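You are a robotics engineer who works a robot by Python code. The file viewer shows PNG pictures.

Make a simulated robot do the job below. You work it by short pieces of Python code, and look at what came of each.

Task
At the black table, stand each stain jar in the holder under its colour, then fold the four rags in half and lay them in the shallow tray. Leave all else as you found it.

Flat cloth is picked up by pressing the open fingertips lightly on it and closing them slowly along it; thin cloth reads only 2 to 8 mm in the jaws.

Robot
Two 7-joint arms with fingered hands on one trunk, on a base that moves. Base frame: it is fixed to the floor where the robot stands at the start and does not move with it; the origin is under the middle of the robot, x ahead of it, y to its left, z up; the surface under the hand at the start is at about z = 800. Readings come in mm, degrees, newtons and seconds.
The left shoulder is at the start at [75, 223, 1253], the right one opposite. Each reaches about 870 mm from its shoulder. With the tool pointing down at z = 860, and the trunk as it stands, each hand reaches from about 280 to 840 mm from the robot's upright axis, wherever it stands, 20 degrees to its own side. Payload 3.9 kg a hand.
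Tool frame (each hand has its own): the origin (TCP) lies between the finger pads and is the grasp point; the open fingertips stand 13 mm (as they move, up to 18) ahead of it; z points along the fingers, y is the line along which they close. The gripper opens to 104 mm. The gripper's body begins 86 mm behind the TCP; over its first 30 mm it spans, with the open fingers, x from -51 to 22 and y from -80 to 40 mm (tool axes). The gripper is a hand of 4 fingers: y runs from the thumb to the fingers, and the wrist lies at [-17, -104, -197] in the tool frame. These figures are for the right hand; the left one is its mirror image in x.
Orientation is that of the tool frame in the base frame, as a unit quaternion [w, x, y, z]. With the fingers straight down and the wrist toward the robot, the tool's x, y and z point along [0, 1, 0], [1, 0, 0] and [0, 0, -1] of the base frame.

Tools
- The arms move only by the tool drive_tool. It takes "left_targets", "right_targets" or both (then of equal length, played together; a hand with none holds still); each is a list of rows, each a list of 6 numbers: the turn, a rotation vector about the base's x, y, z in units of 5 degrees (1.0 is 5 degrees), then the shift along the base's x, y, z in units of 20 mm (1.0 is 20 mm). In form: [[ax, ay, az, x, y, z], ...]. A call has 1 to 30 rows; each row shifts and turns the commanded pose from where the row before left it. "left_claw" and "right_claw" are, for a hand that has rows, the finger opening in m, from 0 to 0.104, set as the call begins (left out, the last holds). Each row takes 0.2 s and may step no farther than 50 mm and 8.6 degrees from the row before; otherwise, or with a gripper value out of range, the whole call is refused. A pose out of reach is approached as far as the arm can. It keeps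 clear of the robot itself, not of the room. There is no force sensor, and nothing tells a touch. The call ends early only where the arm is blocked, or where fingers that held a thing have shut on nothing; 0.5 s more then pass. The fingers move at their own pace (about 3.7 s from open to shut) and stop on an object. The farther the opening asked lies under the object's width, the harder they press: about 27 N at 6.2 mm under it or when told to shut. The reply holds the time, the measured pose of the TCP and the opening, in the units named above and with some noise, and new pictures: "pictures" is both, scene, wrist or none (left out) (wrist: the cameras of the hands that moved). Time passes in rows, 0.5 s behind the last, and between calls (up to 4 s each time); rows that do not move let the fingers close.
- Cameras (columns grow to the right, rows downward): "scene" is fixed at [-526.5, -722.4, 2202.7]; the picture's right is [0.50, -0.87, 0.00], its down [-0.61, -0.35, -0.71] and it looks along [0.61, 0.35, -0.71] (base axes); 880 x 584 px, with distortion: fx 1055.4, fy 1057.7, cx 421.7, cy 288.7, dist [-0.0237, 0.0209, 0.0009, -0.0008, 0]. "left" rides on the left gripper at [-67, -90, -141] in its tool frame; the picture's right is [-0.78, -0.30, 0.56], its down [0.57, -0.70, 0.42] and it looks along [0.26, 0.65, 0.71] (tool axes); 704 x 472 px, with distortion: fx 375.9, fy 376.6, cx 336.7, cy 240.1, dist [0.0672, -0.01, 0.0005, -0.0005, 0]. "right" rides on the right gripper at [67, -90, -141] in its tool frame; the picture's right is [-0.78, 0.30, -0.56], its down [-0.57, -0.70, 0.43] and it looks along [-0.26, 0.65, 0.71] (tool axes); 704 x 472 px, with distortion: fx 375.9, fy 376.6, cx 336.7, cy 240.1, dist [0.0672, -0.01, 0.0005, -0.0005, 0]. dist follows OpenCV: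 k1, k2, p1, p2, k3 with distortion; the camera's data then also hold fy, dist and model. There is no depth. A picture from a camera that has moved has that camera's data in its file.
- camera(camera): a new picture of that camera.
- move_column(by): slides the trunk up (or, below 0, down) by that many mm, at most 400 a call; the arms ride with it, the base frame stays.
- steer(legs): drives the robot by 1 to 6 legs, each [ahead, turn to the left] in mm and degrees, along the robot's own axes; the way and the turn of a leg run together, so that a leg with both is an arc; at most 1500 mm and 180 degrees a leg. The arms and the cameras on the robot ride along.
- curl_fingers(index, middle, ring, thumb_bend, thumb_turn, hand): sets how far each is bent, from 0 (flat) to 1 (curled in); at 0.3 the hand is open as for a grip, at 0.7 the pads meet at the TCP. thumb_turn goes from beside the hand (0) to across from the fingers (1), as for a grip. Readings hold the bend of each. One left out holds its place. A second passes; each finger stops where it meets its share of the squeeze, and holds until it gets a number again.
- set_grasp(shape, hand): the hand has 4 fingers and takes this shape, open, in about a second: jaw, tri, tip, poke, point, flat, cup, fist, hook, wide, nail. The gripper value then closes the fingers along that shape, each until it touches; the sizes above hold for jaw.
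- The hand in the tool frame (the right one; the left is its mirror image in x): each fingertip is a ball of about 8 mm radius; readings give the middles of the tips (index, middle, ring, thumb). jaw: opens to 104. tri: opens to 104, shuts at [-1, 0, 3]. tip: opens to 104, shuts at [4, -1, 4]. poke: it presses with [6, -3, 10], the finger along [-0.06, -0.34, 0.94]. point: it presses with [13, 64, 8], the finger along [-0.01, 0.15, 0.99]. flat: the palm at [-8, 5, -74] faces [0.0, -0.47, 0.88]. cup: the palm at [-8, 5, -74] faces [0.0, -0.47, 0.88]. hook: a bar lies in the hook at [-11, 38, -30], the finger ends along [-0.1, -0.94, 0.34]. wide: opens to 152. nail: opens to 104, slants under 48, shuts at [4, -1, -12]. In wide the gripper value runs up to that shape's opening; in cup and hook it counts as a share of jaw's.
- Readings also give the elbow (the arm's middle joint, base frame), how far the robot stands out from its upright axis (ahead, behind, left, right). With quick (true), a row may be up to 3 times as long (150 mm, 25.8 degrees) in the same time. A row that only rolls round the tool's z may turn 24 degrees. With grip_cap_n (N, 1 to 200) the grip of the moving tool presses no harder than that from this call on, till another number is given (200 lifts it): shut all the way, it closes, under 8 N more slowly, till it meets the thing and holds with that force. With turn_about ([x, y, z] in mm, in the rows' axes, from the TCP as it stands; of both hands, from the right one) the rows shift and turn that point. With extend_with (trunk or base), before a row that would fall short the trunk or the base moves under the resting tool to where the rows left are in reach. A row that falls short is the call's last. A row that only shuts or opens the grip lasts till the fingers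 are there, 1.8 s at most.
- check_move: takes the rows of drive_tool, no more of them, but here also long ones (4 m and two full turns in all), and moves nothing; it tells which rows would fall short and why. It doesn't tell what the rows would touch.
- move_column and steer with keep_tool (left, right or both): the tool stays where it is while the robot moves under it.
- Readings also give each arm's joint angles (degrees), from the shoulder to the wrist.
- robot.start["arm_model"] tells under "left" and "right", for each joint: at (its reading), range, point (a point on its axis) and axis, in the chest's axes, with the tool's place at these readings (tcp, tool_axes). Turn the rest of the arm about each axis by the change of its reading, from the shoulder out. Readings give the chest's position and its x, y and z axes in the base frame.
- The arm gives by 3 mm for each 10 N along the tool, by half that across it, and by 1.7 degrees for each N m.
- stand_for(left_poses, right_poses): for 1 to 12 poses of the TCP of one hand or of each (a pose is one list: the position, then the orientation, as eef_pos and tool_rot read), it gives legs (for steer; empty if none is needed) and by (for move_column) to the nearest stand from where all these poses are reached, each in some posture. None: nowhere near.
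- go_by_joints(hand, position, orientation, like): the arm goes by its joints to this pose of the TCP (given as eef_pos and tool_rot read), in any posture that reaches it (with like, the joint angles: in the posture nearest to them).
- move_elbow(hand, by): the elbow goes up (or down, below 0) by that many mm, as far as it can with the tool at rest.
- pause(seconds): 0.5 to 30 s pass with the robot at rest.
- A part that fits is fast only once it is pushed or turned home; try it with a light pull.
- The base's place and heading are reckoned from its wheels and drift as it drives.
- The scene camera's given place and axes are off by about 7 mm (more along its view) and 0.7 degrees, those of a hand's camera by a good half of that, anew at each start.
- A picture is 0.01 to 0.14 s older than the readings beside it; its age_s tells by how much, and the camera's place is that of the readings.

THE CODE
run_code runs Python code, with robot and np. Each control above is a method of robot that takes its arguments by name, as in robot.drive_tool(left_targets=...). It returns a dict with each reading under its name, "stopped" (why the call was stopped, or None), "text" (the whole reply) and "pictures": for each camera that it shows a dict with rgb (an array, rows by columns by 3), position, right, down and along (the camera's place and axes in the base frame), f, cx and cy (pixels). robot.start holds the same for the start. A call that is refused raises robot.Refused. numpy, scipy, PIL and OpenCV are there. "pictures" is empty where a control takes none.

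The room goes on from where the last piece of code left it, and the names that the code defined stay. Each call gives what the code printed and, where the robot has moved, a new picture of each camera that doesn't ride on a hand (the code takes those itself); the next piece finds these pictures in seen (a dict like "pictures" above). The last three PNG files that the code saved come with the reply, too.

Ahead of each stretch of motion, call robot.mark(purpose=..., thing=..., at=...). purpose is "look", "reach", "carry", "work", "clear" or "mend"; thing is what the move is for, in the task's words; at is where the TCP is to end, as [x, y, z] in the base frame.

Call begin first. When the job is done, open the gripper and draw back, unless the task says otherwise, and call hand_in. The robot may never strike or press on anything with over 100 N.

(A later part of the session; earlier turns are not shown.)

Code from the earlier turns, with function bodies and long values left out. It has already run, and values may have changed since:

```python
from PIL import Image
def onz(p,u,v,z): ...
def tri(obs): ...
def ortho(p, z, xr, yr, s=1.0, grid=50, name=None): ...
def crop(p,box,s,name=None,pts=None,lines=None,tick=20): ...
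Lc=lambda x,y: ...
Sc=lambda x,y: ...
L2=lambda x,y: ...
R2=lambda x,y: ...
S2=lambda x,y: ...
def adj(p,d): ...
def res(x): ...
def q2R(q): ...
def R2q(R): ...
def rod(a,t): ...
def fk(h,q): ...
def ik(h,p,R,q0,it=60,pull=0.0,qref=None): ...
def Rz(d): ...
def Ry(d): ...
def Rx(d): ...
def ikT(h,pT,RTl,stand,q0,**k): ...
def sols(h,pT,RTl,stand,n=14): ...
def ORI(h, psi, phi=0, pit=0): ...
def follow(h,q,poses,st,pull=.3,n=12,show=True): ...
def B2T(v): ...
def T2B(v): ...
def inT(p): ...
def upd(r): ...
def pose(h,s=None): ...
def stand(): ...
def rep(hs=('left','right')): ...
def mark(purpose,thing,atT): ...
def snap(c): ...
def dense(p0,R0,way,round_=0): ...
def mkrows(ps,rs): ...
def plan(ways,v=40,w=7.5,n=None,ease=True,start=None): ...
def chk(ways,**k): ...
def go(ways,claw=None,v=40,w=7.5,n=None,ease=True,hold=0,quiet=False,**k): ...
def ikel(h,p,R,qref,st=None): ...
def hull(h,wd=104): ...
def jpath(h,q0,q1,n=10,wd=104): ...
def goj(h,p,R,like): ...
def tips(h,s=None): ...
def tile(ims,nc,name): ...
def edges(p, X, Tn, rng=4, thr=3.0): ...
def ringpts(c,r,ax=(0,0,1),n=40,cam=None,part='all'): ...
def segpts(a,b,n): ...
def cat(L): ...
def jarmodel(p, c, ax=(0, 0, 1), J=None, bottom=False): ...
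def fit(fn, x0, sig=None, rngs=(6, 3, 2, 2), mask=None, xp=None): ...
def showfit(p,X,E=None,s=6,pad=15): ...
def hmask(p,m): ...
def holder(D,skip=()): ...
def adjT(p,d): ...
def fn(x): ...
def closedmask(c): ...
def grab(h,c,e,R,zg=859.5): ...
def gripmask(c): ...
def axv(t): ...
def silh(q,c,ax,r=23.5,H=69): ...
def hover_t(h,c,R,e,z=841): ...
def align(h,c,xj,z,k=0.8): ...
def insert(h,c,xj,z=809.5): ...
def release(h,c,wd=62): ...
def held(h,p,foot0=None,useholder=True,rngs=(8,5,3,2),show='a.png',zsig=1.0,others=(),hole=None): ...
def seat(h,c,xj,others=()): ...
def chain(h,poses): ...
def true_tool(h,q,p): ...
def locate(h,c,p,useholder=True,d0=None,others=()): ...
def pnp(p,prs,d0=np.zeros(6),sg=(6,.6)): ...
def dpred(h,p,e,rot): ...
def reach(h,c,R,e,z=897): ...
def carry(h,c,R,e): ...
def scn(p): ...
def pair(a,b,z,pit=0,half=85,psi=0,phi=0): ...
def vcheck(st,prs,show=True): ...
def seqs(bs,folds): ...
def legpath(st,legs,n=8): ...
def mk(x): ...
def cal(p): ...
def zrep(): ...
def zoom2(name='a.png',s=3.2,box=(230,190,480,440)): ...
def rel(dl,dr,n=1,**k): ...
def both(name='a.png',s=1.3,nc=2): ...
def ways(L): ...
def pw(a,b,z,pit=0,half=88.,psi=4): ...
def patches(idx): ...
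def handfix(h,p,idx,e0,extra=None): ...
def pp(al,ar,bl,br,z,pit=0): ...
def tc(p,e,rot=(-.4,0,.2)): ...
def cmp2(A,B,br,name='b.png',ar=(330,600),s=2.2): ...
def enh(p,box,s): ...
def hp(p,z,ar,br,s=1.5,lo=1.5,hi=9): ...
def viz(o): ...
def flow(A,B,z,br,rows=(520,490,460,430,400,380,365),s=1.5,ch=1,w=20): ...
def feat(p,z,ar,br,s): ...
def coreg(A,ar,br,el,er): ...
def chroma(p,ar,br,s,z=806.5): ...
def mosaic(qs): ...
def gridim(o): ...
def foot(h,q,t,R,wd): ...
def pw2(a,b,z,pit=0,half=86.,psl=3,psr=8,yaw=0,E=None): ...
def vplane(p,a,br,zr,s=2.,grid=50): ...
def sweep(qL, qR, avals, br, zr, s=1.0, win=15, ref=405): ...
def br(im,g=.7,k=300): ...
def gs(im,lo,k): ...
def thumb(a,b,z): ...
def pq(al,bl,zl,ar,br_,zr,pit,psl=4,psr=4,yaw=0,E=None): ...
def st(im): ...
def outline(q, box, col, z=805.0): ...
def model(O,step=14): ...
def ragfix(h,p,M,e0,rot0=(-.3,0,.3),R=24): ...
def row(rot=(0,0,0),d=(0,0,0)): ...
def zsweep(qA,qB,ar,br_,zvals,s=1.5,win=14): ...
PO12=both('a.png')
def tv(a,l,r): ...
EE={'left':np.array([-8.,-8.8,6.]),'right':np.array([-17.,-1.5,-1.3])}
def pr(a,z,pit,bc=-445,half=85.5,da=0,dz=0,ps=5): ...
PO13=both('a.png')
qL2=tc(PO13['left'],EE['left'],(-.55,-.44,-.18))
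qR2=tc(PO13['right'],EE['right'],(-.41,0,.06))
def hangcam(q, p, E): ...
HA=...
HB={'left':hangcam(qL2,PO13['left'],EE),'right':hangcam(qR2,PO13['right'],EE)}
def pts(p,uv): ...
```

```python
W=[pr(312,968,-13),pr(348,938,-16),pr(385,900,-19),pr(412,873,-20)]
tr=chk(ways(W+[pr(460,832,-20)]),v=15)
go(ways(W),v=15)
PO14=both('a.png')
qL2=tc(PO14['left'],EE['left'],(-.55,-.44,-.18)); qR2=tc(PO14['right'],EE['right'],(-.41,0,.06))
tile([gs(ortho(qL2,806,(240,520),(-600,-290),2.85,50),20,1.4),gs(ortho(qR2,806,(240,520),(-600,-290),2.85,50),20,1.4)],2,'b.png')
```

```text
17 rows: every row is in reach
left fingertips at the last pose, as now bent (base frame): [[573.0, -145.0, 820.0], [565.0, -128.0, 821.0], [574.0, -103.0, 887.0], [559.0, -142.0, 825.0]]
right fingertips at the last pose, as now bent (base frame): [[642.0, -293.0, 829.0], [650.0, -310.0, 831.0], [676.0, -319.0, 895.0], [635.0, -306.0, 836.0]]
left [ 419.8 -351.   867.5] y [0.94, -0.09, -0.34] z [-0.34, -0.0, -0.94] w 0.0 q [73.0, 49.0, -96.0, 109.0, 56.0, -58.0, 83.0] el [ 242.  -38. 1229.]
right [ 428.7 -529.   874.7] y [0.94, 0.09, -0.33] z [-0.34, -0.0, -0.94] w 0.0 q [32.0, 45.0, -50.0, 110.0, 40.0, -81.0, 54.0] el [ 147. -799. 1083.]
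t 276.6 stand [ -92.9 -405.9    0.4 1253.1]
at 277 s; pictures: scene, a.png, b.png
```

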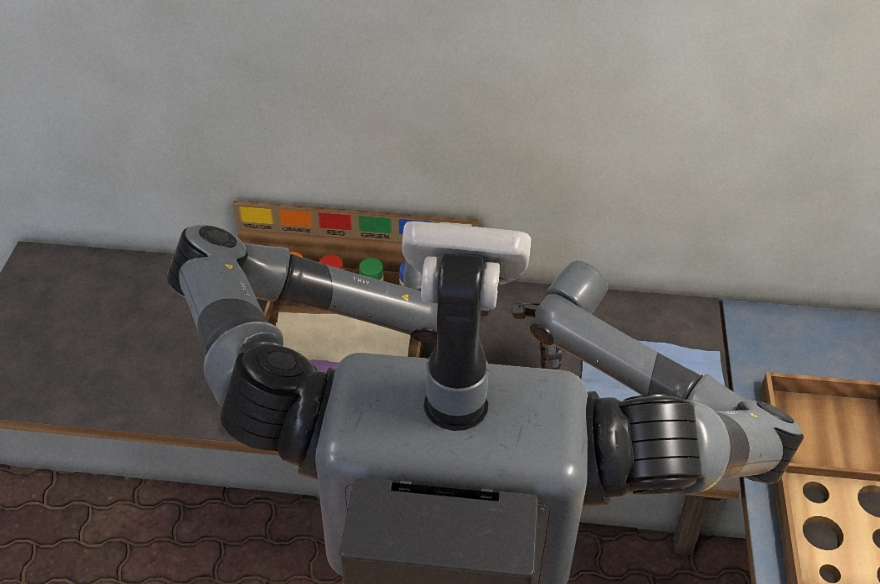

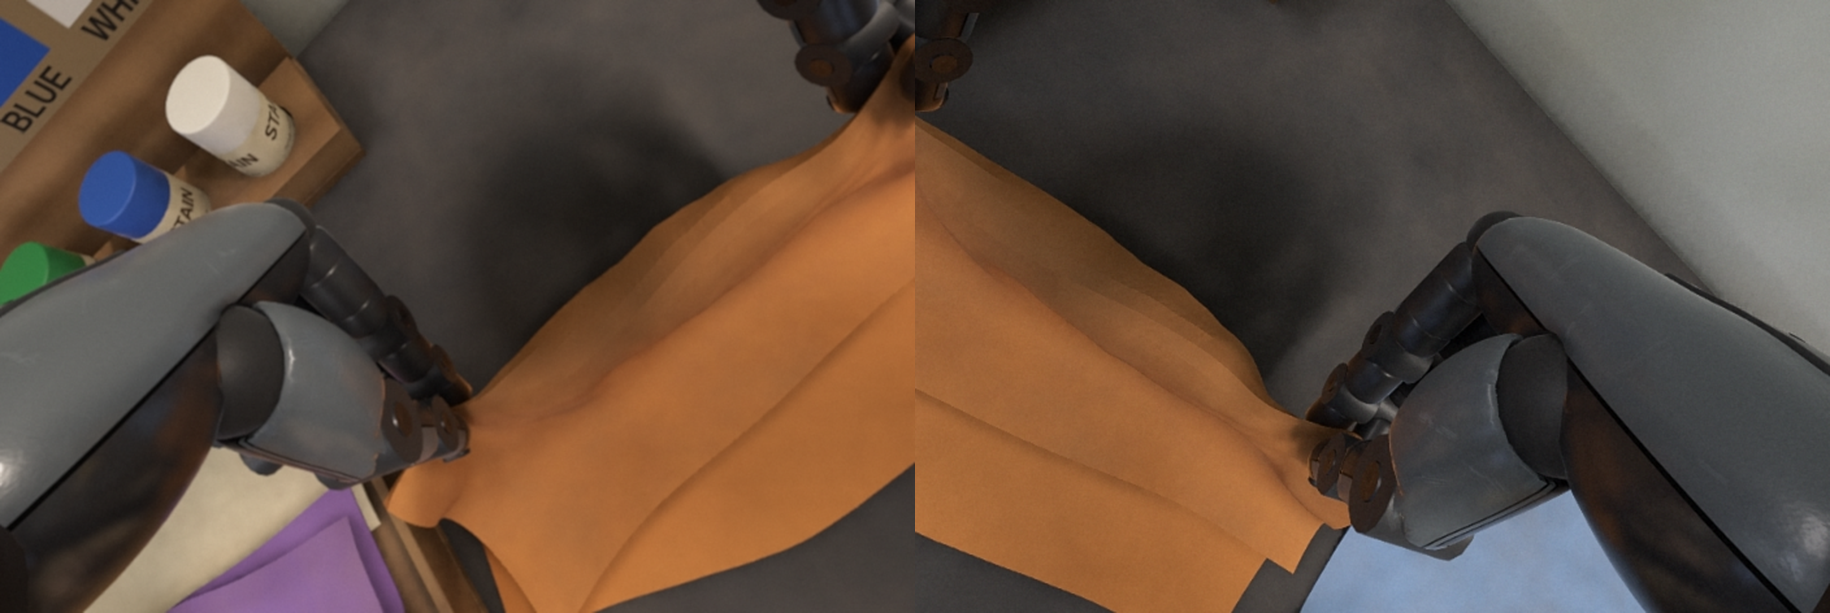

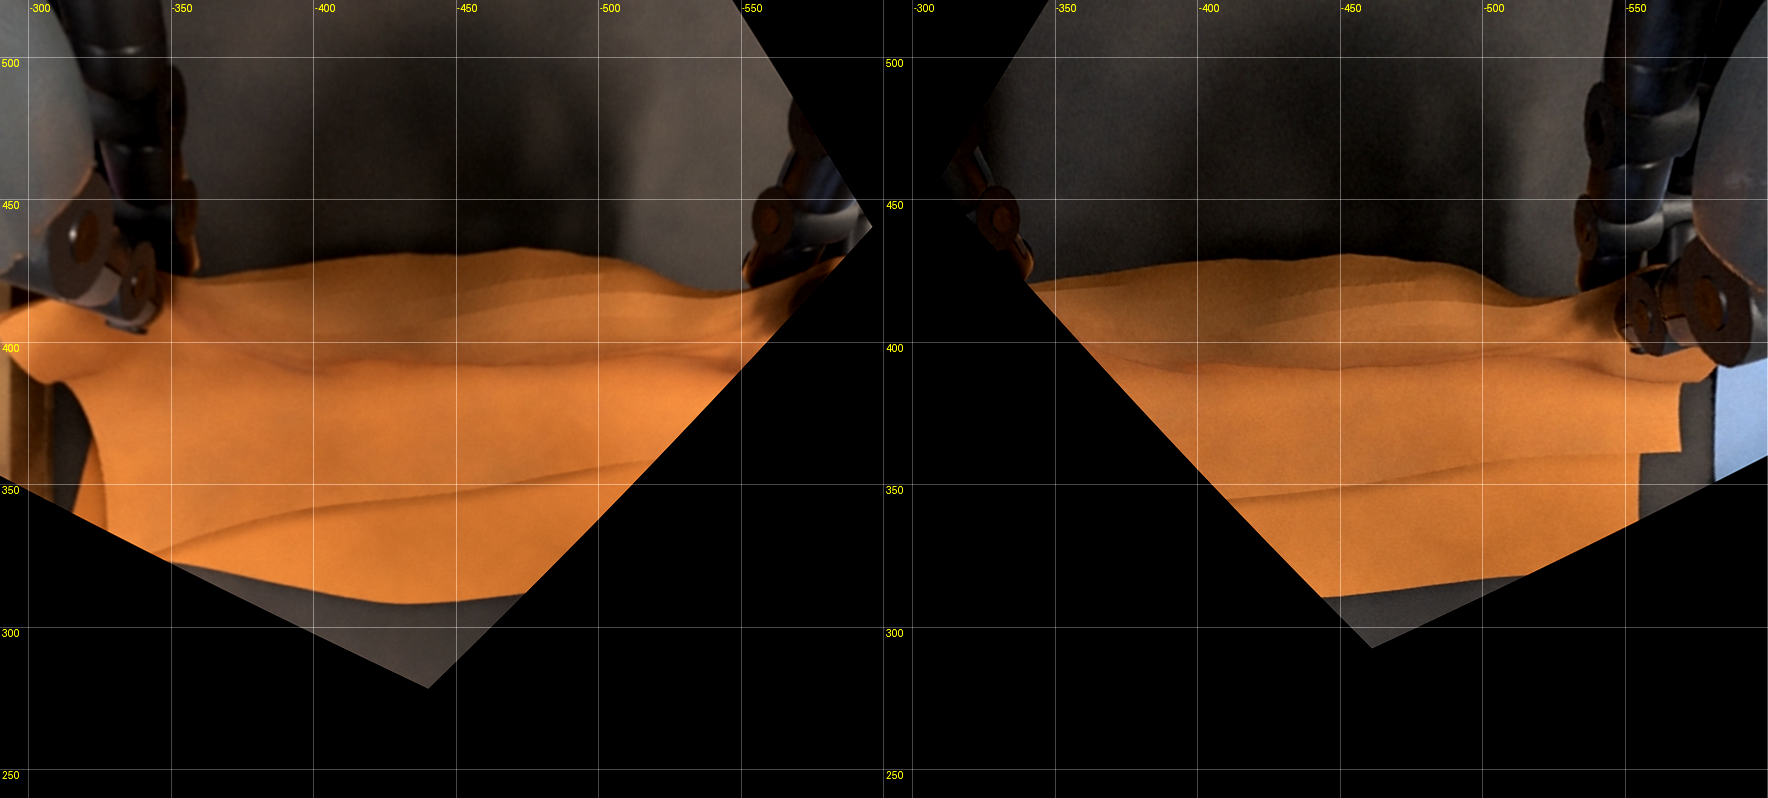

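```python
W=[pr(385,915,-16),pr(360,975,-12,-440),pr(365,1012,-10,-380),pr(372,1008,-10,-230),pr(378,1000,-12,-163)]
tr=chk(ways(W+[pq(421,-78,967,421,-248,967,-14,5,5),pq(463,-78,925,431,-246,925,-14,5,5,-8),pq(508,-78,880,476,-246,880,-3,5,5,-8),pq(546,-78,842,514,-246,842,10,5,5,-8)]),v=28)
mark('carry','orange rag',W[-1]['right'][0])
go(ways(W),v=28)
PO15=both('a.png')
eL,qL=ragfix('left',PO15['left'],patches([1,2,3,4]),EE['left'],(-.55,-.2,0),10)
eR,qR=ragfix('right',PO15['right'],patches([1,2,3,4,5]),EE['right'],(-.3,0,0),10)
```

```text
25 rows: every row is in reach
left fingertips at the last pose, as now bent (base frame): [[543.0, 148.0, 832.0], [537.0, 166.0, 832.0], [516.0, 180.0, 898.0], [528.0, 153.0, 830.0]]
right fingertips at the last pose, as now bent (base frame): [[583.0, -9.0, 839.0], [587.0, -27.0, 841.0], [579.0, -49.0, 907.0], [574.0, -21.0, 839.0]]
left [386.1 -68.5 993.9] y [0.98, -0.09, -0.2] z [-0.2, -0.0, -0.98] w 0.0 q [73.0, 106.0, -93.0, 132.0, 70.0, -44.0, 47.0] el [  29.   93. 1340.]
right [ 395.3 -245.6 1000.6] y [0.97, 0.09, -0.21] z [-0.21, -0.0, -0.98] w 0.0 q [63.0, 11.0, -64.0, 97.0, 38.0, -98.0, 81.0] el [ 255. -604. 1134.]
t 280.2 stand [ -92.7 -405.6    0.4 1253.3]
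left [-6.28, -2.3, 10.99, -0.55, -0.41, -0.87] (79, 0.09) true [ 382.2  -72.  1005.3] e [-3.9 -3.5 11.4]
right [-5.8, 0.35, -2.77, -0.94, -0.05, -0.45] (68, 0.09) true [ 381.3 -248.2 1000.8] e [-14.   -2.7   0.2]
at 280 s; pictures: scene, a.png
```

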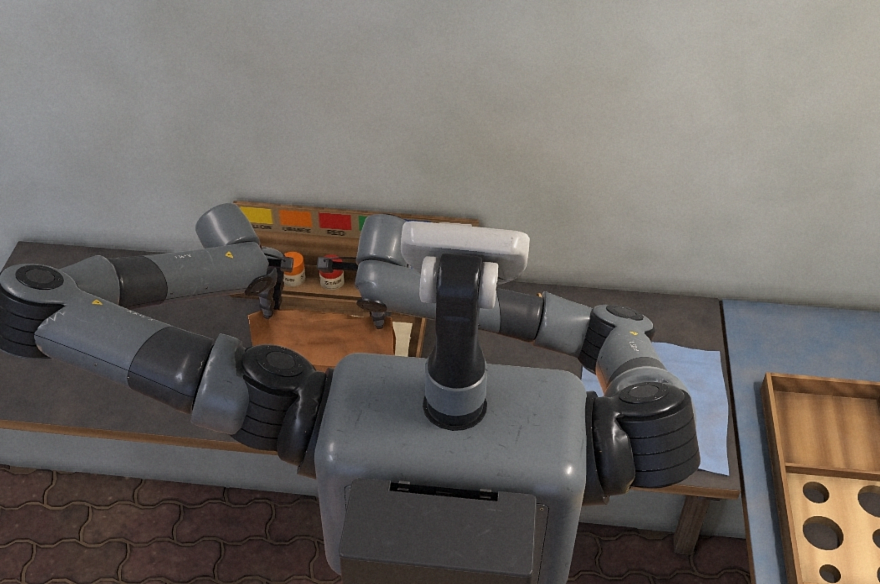

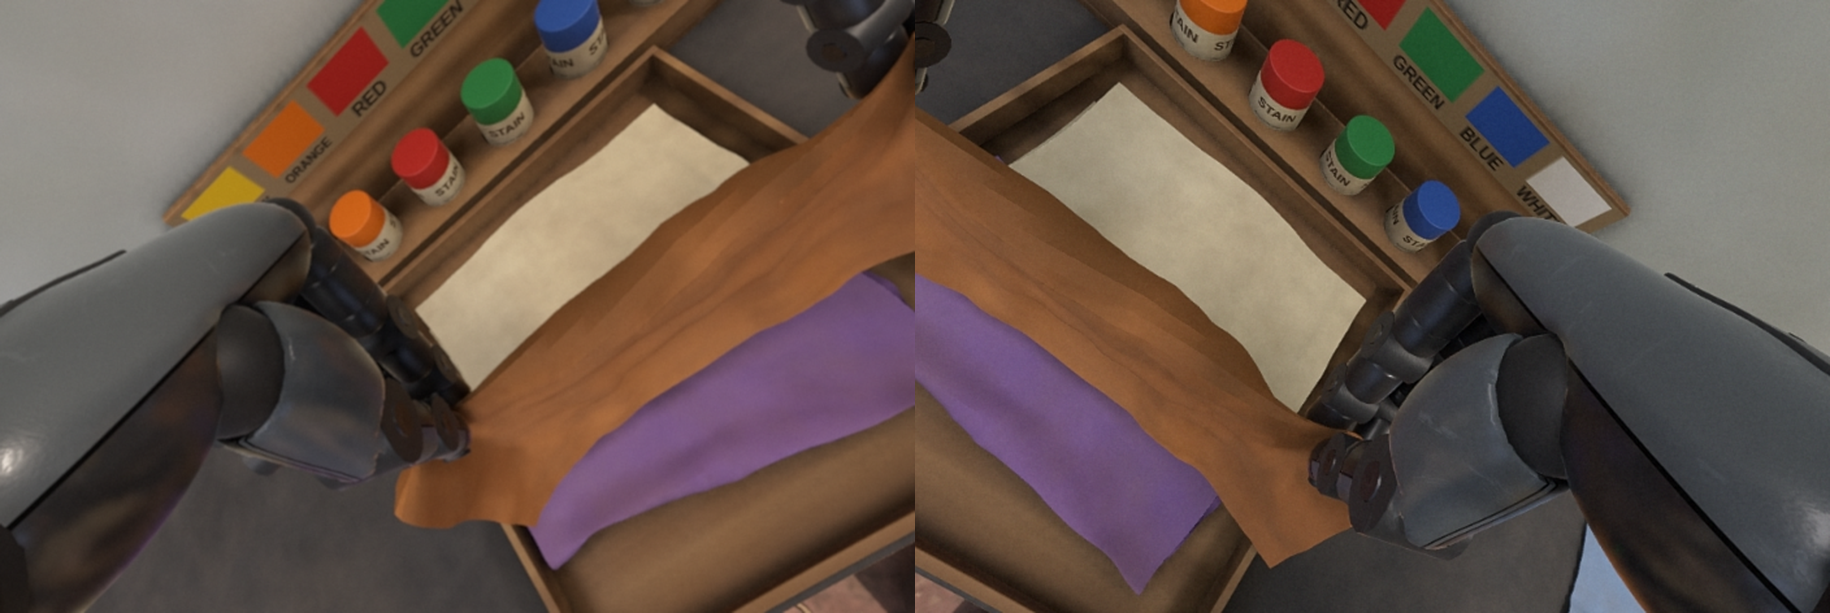

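```python
EE={'left':np.array([-4.2,-3.8,10.5]),'right':np.array([-14.,-2.5,0.])}
W=[pq(398,-78,985,398,-249,985,-14,5,5),pq(421,-78,966,421,-249,966,-15,5,5),pq(437,-77,951,436,-248,951,-16,5,5,-1),pq(463,-76,925,430,-244,924,-16,5,5,-7),pq(500,-76,888,467,-244,887,-14,5,5,-8)]
mark('work','fold the orange rag into the tray',pq(546,-78,842,514,-246,842,10,5,5,-8)['right'][0])
go(ways(W),v=14)
PO16=both('a.png')
eL,qL=ragfix('left',PO16['left'],patches([1,2,3,4]),EE['left'],(-.55,-.4,-.6),6)
eR,qR=ragfix('right',PO16['right'],patches([1,2,3,4,5]),EE['right'],(-.8,0,-.4),6)
s=snap('scene')
tile([gs(ortho(qL,820,(320,590),(-315,-5),2.85,50),20,1.4),gs(ortho(qR,820,(320,590),(-315,-5),2.85,50),20,1.4)],2,'b.png')
```

```text
left [504.8 -72.1 877.6] y [0.95, -0.22, -0.25] z [-0.24, 0.04, -0.97] w 0.0 q [71.0, 74.0, -99.0, 95.0, 79.0, -35.0, 31.0] el [ 166.   49. 1271.]
right [ 480.8 -242.8  887.5] y [0.97, -0.05, -0.24] z [-0.24, 0.04, -0.97] w 0.0 q [64.0, 3.0, -71.0, 66.0, 39.0, -78.0, 80.0] el [ 247. -563. 1129.]
t 283.5 stand [ -92.8 -405.6    0.4 1252.6]
left [-8.26, -8.66, 9.23, -0.42, -0.72, -0.11] (54, 0.09) true [499.1 -80.8 887.8] e [-5.7 -8.7 10.2]
right [-5.98, 6.87, -1.28, -0.61, -0.1, 0.38] (20, 0.08) true [ 467.8 -236.3  889.1] e [-13.    6.5   1.6]
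at 283 s; pictures: scene, a.png, b.png
```

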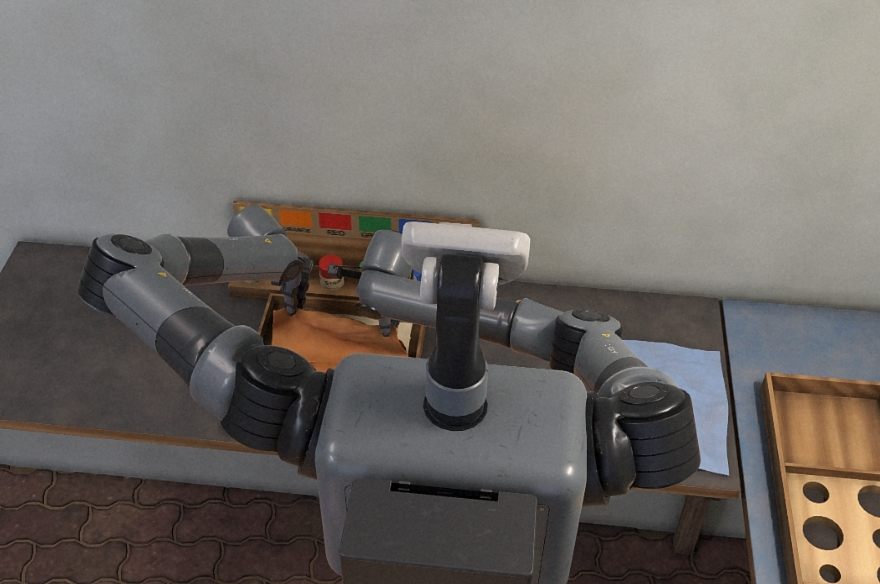

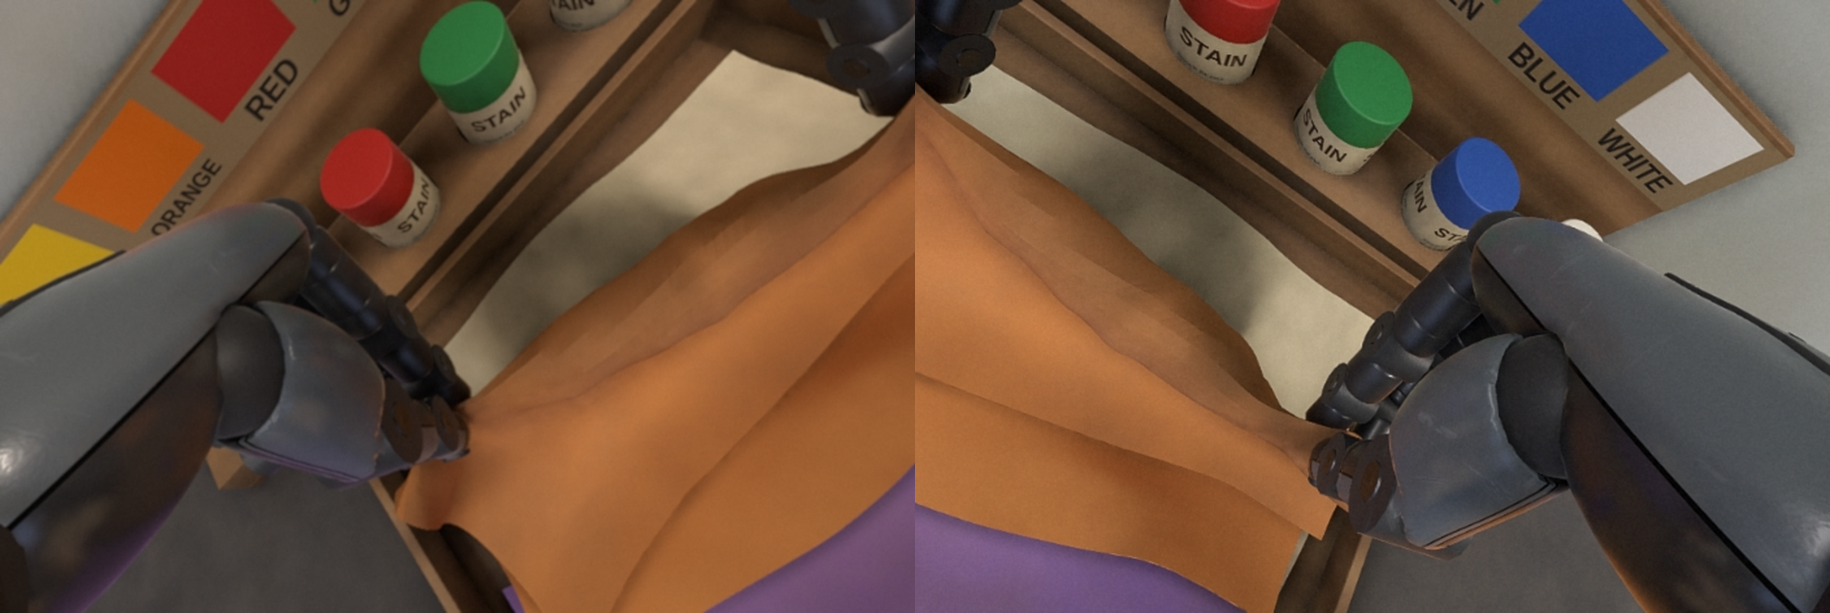

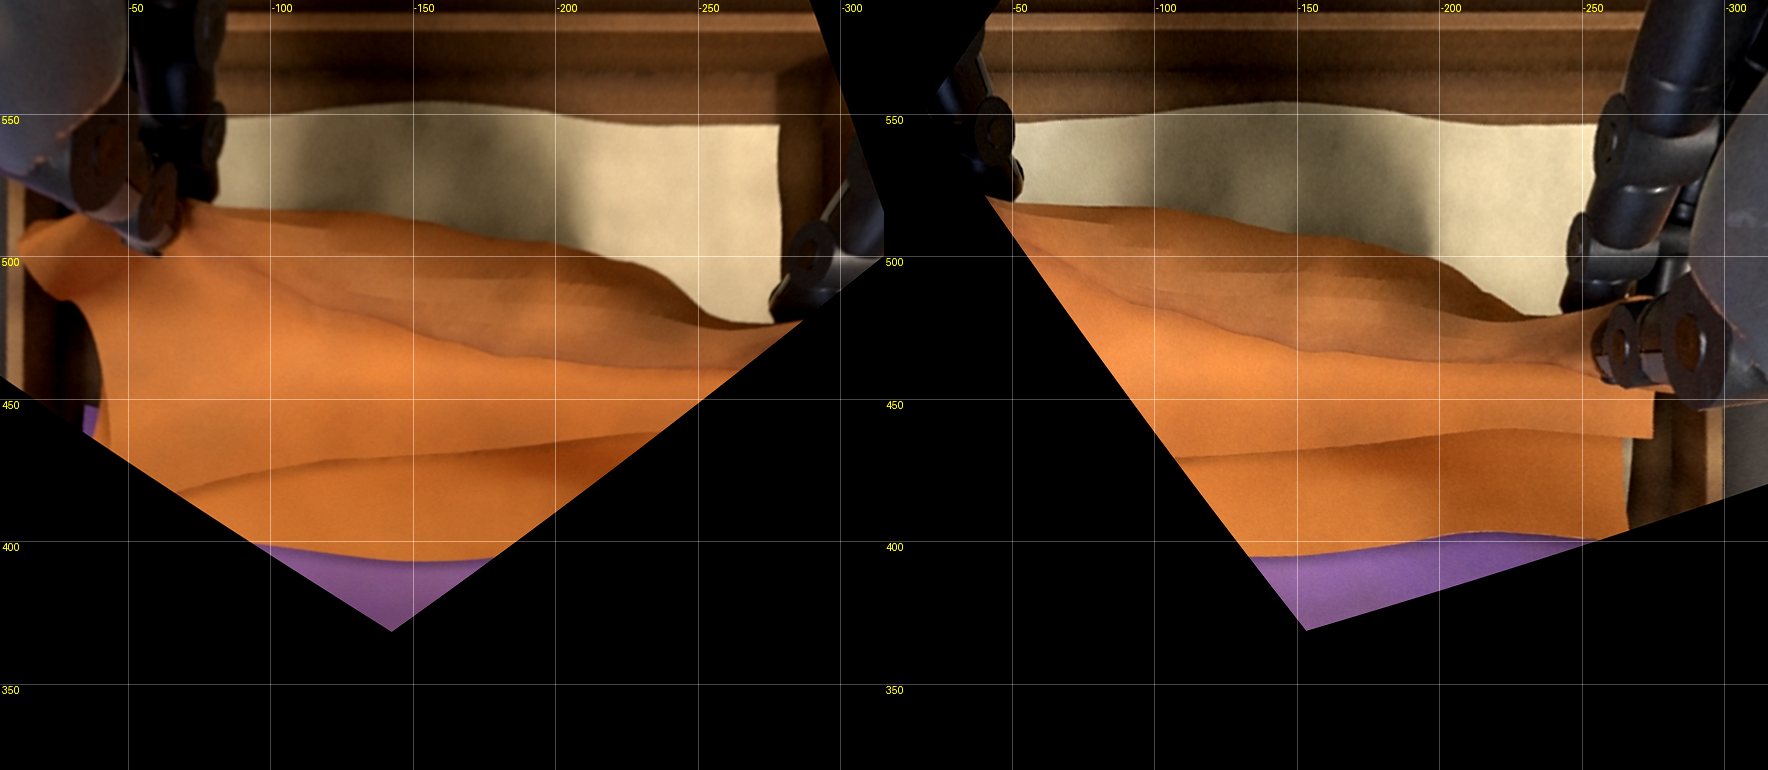

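```python
eR,qR=ragfix('right',PO16['right'],patches([0,1]),[-13.5,0,0.5],(-.8,0,-.4),6)
EE={'left':np.array([-5.5,-7.,10.3]),'right':np.array([-13.5,(eR[1]-2.5)/2,0.5])}
W=[pq(475,-77,910,440,-243,910,-16,5,5,-9),pq(455,-77,930,415,-242,928,-18,5,5,-11),pq(449,-77,932,399,-240,927,-18,5,5,-13),pq(462,-77,918,411,-240,914,-18,5,5,-13),pq(492,-77,887,444,-241,882,-15,5,5,-12)]
mark('mend','orange rag, lay the top half even',W[-1]['right'][0])
go(ways(W),v=13)
PO17=both('a.png')
eL,qL=ragfix('left',PO17['left'],patches([3,4,5]),EE['left'],(-.55,-.4,-.6),6)
eR,qR=ragfix('right',PO17['right'],patches([0,1,2]),EE['right'],(-.8,0,-.4),6)
tile([gs(ortho(qL,820,(320,590),(-315,-5),2.85,50),20,1.4),gs(ortho(qR,820,(320,590),(-315,-5),2.85,50),20,1.4)],2,'b.png')
```

```text
right [-4.16, -5.27, -2.12, -0.77, -0.13, -0.2] (54, 0.07) true [ 469.  -249.3  888.5] e [-11.7  -6.5   1. ]
left [497.8 -70.4 876.6] y [0.92, -0.29, -0.26] z [-0.25, 0.05, -0.97] w 0.0 q [70.0, 74.0, -96.0, 95.0, 83.0, -36.0, 22.0] el [ 163.   51. 1270.]
right [ 457.3 -236.1  881.3] y [0.96, -0.12, -0.26] z [-0.26, 0.05, -0.97] w 0.0 q [62.0, 2.0, -72.0, 68.0, 38.0, -81.0, 86.0] el [ 242. -561. 1122.]
t 286.5 stand [ -92.9 -405.6    0.4 1253.5]
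left [-7.84, -9.82, 9.34, -0.31, -0.67, 0.24] (61, 0.08) true [492.3 -79.5 887. ] e [-5.5 -9.2 10.4]
right [-2.24, -4.86, -2.68, -0.86, -0.03, -0.4] (39, 0.06) true [ 447.1 -241.9  882. ] e [-10.2  -5.9   0.7]
at 287 s; pictures: scene, a.png, b.png
```

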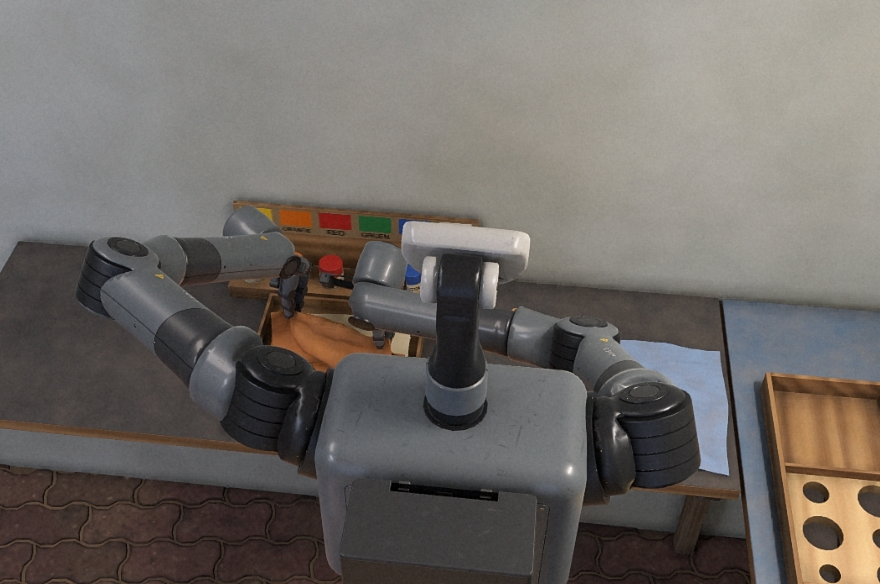

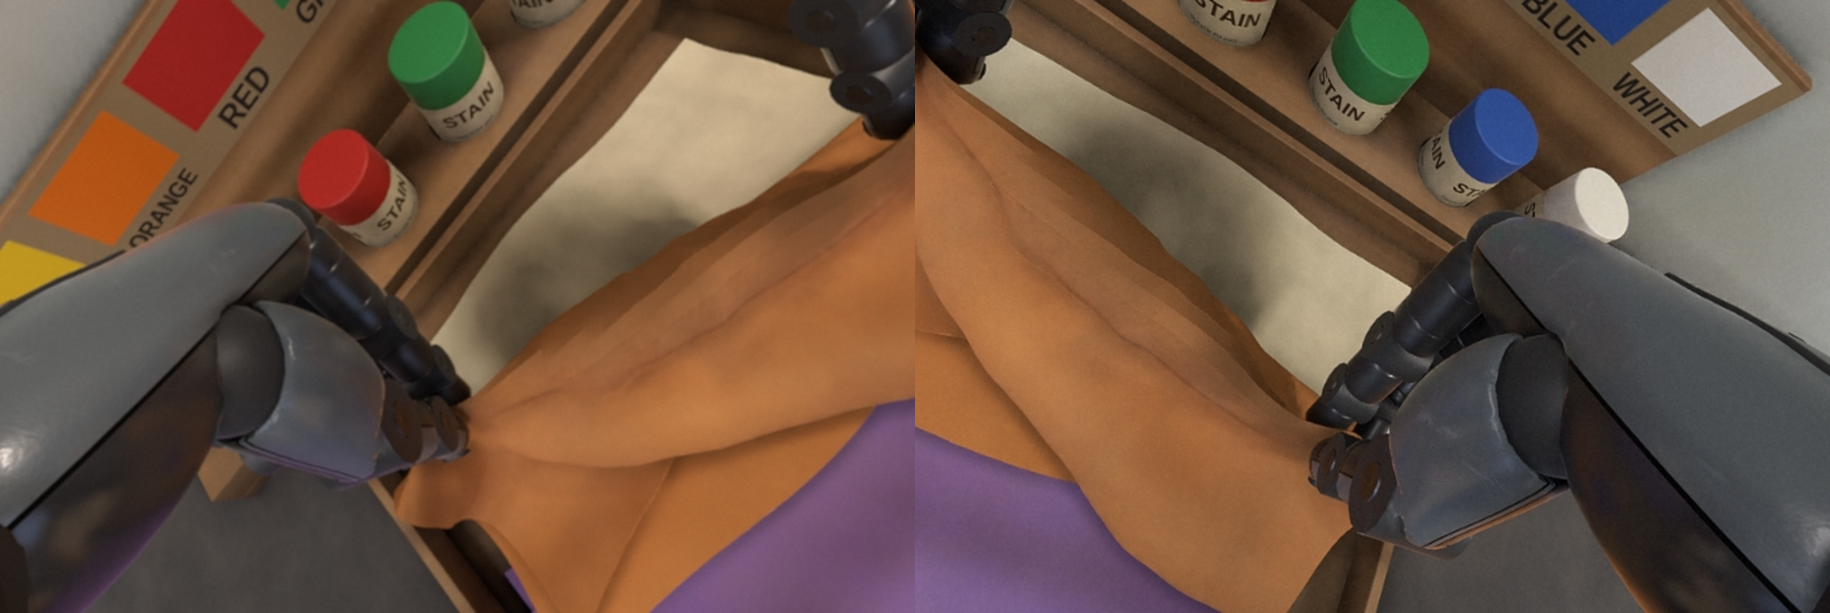

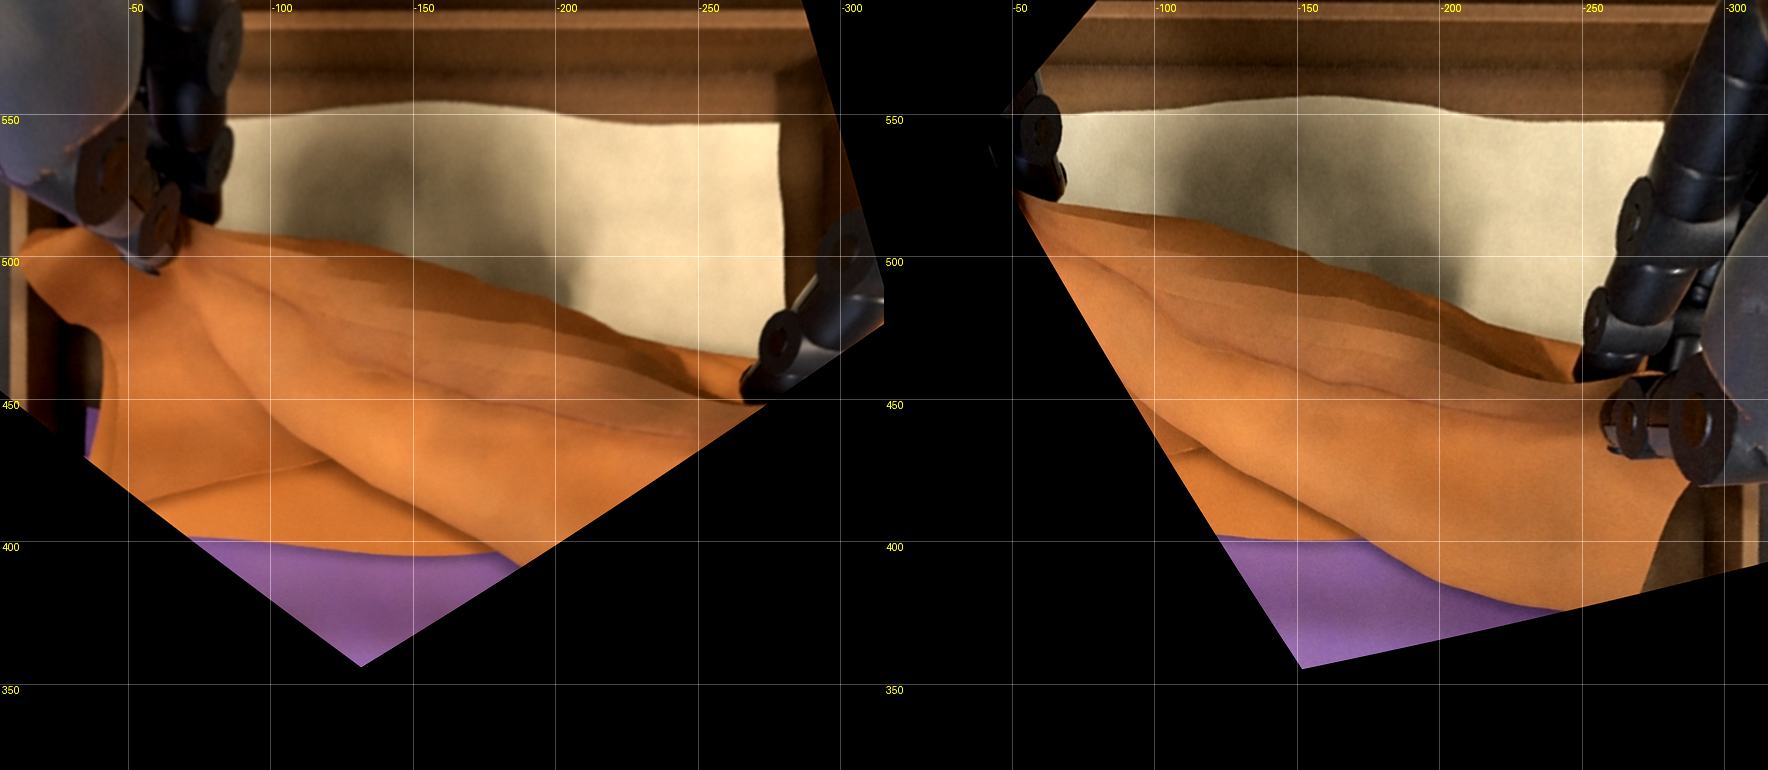

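```python
import inspect
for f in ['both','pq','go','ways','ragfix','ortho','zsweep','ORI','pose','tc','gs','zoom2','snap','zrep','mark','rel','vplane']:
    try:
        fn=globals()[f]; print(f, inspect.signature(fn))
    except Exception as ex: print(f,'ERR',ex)
print(EE, eL, eR)
r_=both('c0')
print(type(r_), len(r_) if r_ is not None else None)
zrep()
```

```text
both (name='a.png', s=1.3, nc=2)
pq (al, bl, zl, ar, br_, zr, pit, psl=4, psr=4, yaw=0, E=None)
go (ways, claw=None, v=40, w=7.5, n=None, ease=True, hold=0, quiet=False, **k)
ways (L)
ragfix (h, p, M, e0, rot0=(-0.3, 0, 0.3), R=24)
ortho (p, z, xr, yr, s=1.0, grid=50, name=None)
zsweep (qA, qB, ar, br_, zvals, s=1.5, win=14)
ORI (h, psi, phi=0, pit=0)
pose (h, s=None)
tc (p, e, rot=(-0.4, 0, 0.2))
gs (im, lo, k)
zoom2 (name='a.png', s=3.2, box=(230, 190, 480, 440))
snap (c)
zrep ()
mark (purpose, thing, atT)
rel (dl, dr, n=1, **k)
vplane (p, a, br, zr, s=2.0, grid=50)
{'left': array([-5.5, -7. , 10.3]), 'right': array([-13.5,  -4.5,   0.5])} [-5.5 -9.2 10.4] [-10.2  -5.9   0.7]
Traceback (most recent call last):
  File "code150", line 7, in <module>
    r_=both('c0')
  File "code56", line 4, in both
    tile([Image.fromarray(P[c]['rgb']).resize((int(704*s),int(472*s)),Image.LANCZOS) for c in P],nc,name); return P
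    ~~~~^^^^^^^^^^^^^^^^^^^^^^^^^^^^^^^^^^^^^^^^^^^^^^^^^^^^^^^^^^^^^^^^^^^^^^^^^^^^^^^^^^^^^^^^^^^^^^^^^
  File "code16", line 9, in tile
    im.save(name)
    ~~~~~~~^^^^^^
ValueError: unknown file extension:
at 287 s; pictures: none, as the robot has not moved
```

```python
P=both('a.png')
zrep()
for h in ['left','right']: print(h,pose(h))
print(P.keys())
```

```text
left [497.8 -70.4 876.6] 0.0 [[-7.3, 3.6, 3.6], [11.0, 1.9, 4.1], [0.2, -8.4, 4.0]] [  0.7  15.  -17.2]
right [ 457.3 -236.1  881.3] 0.0 [[7.4, 1.6, 3.9], [-11.1, -1.6, 2.7], [-0.7, -11.5, 1.9]] [ 2.2 15.  -7. ]
left (array([497.8, -70.4, 876.6]), array([[ 0.3,  0.9, -0.3],
       [ 1. , -0.3,  0.1],
       [-0. , -0.3, -1. ]]))
right (array([ 457.3, -236.1,  881.3]), array([[ 0.1,  1. , -0.3],
       [ 1. , -0.1,  0.1],
       [ 0. , -0.3, -1. ]]))
dict_keys(['left', 'right'])
at 287 s; pictures: a.png
```

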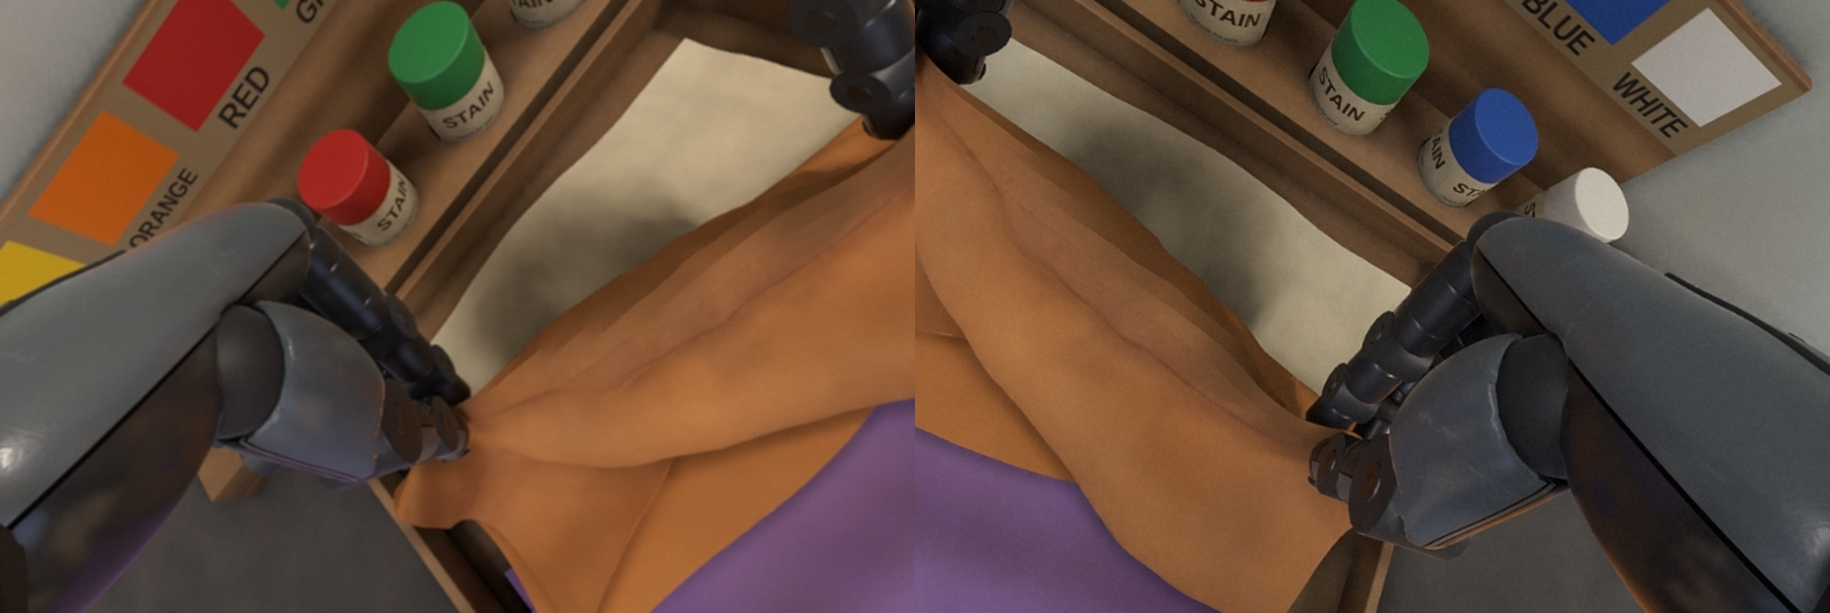

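```python
qL=tc(P['left'],eL); qR=tc(P['right'],eR)
i1=ortho(qL,820,(330,600),(-330,0),2.2,50); i2=ortho(qR,820,(330,600),(-330,0),2.2,50)
tile([i1,i2],2,'a.png')
sc=snap('scene')
Image.fromarray(sc['rgb']).resize((1320,876)).save('b.png')
```

```text
at 287 s; pictures: a.png, b.png
```

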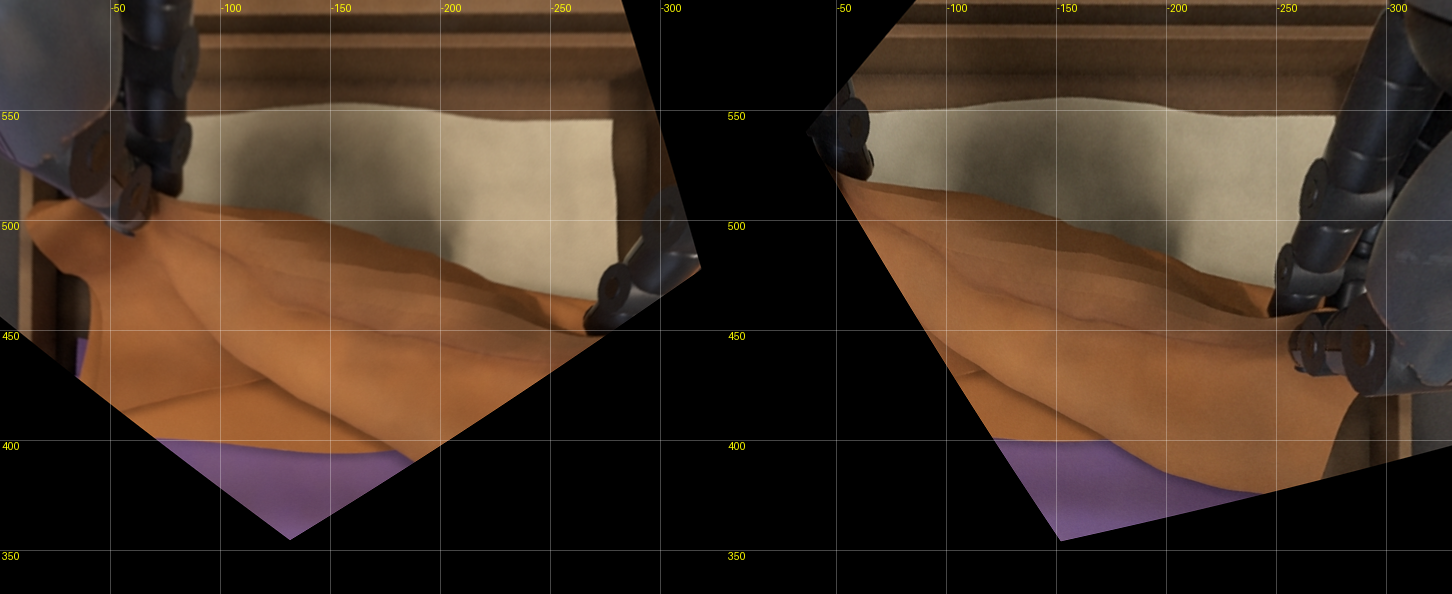

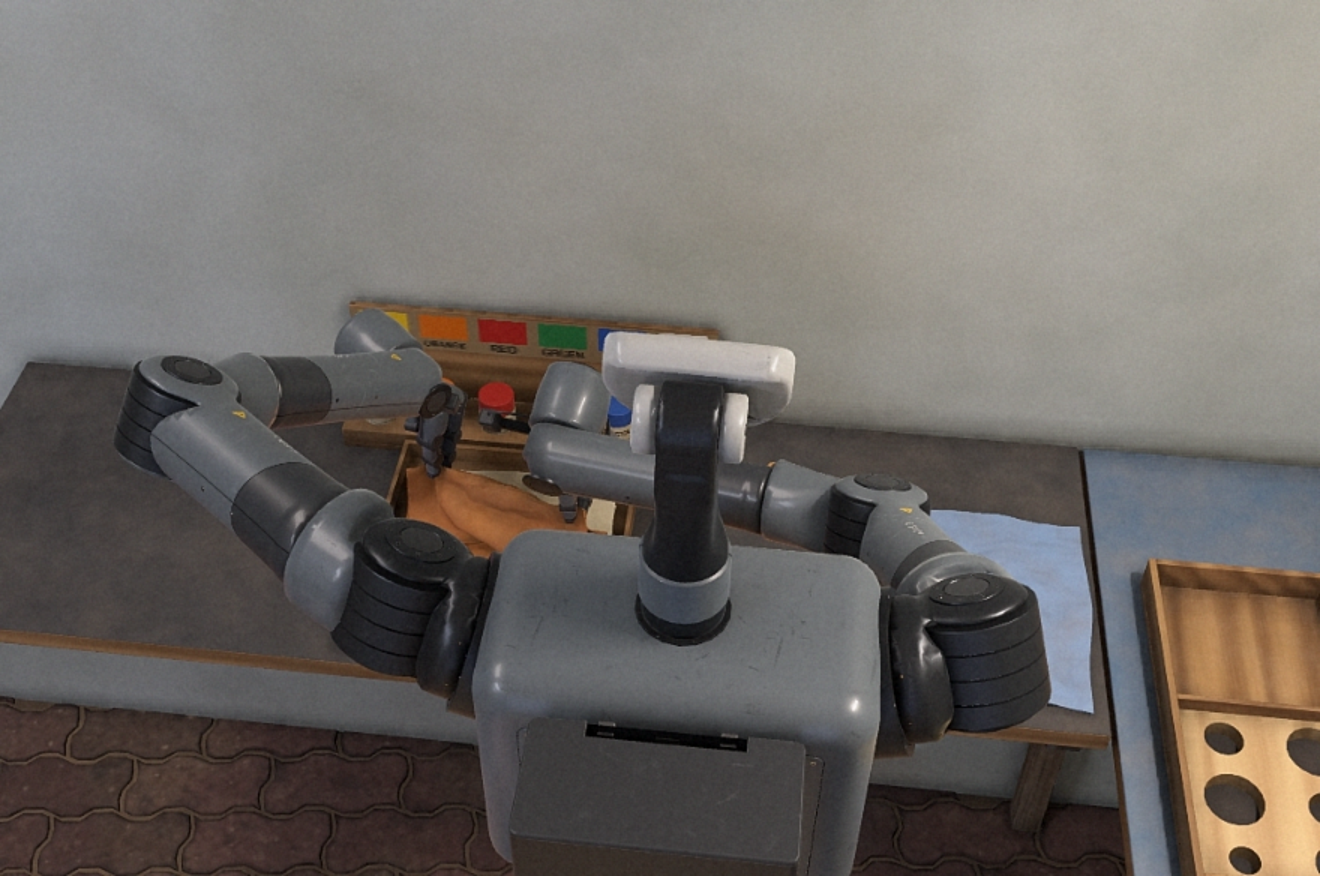

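```python
im=Image.fromarray(P['right']['rgb']).crop((0,230,400,472)).resize((1600,968),Image.LANCZOS)
a=np.array(im).astype(float); a=np.clip((a-30)*1.7,0,255).astype(np.uint8)
Image.fromarray(a).save('a.png')
print(qL['position'],qR['position'])
```

```text
[ 424.5 -125.2 1048.1] [ 412.7 -171.8 1039.9]
at 287 s; pictures: a.png
```

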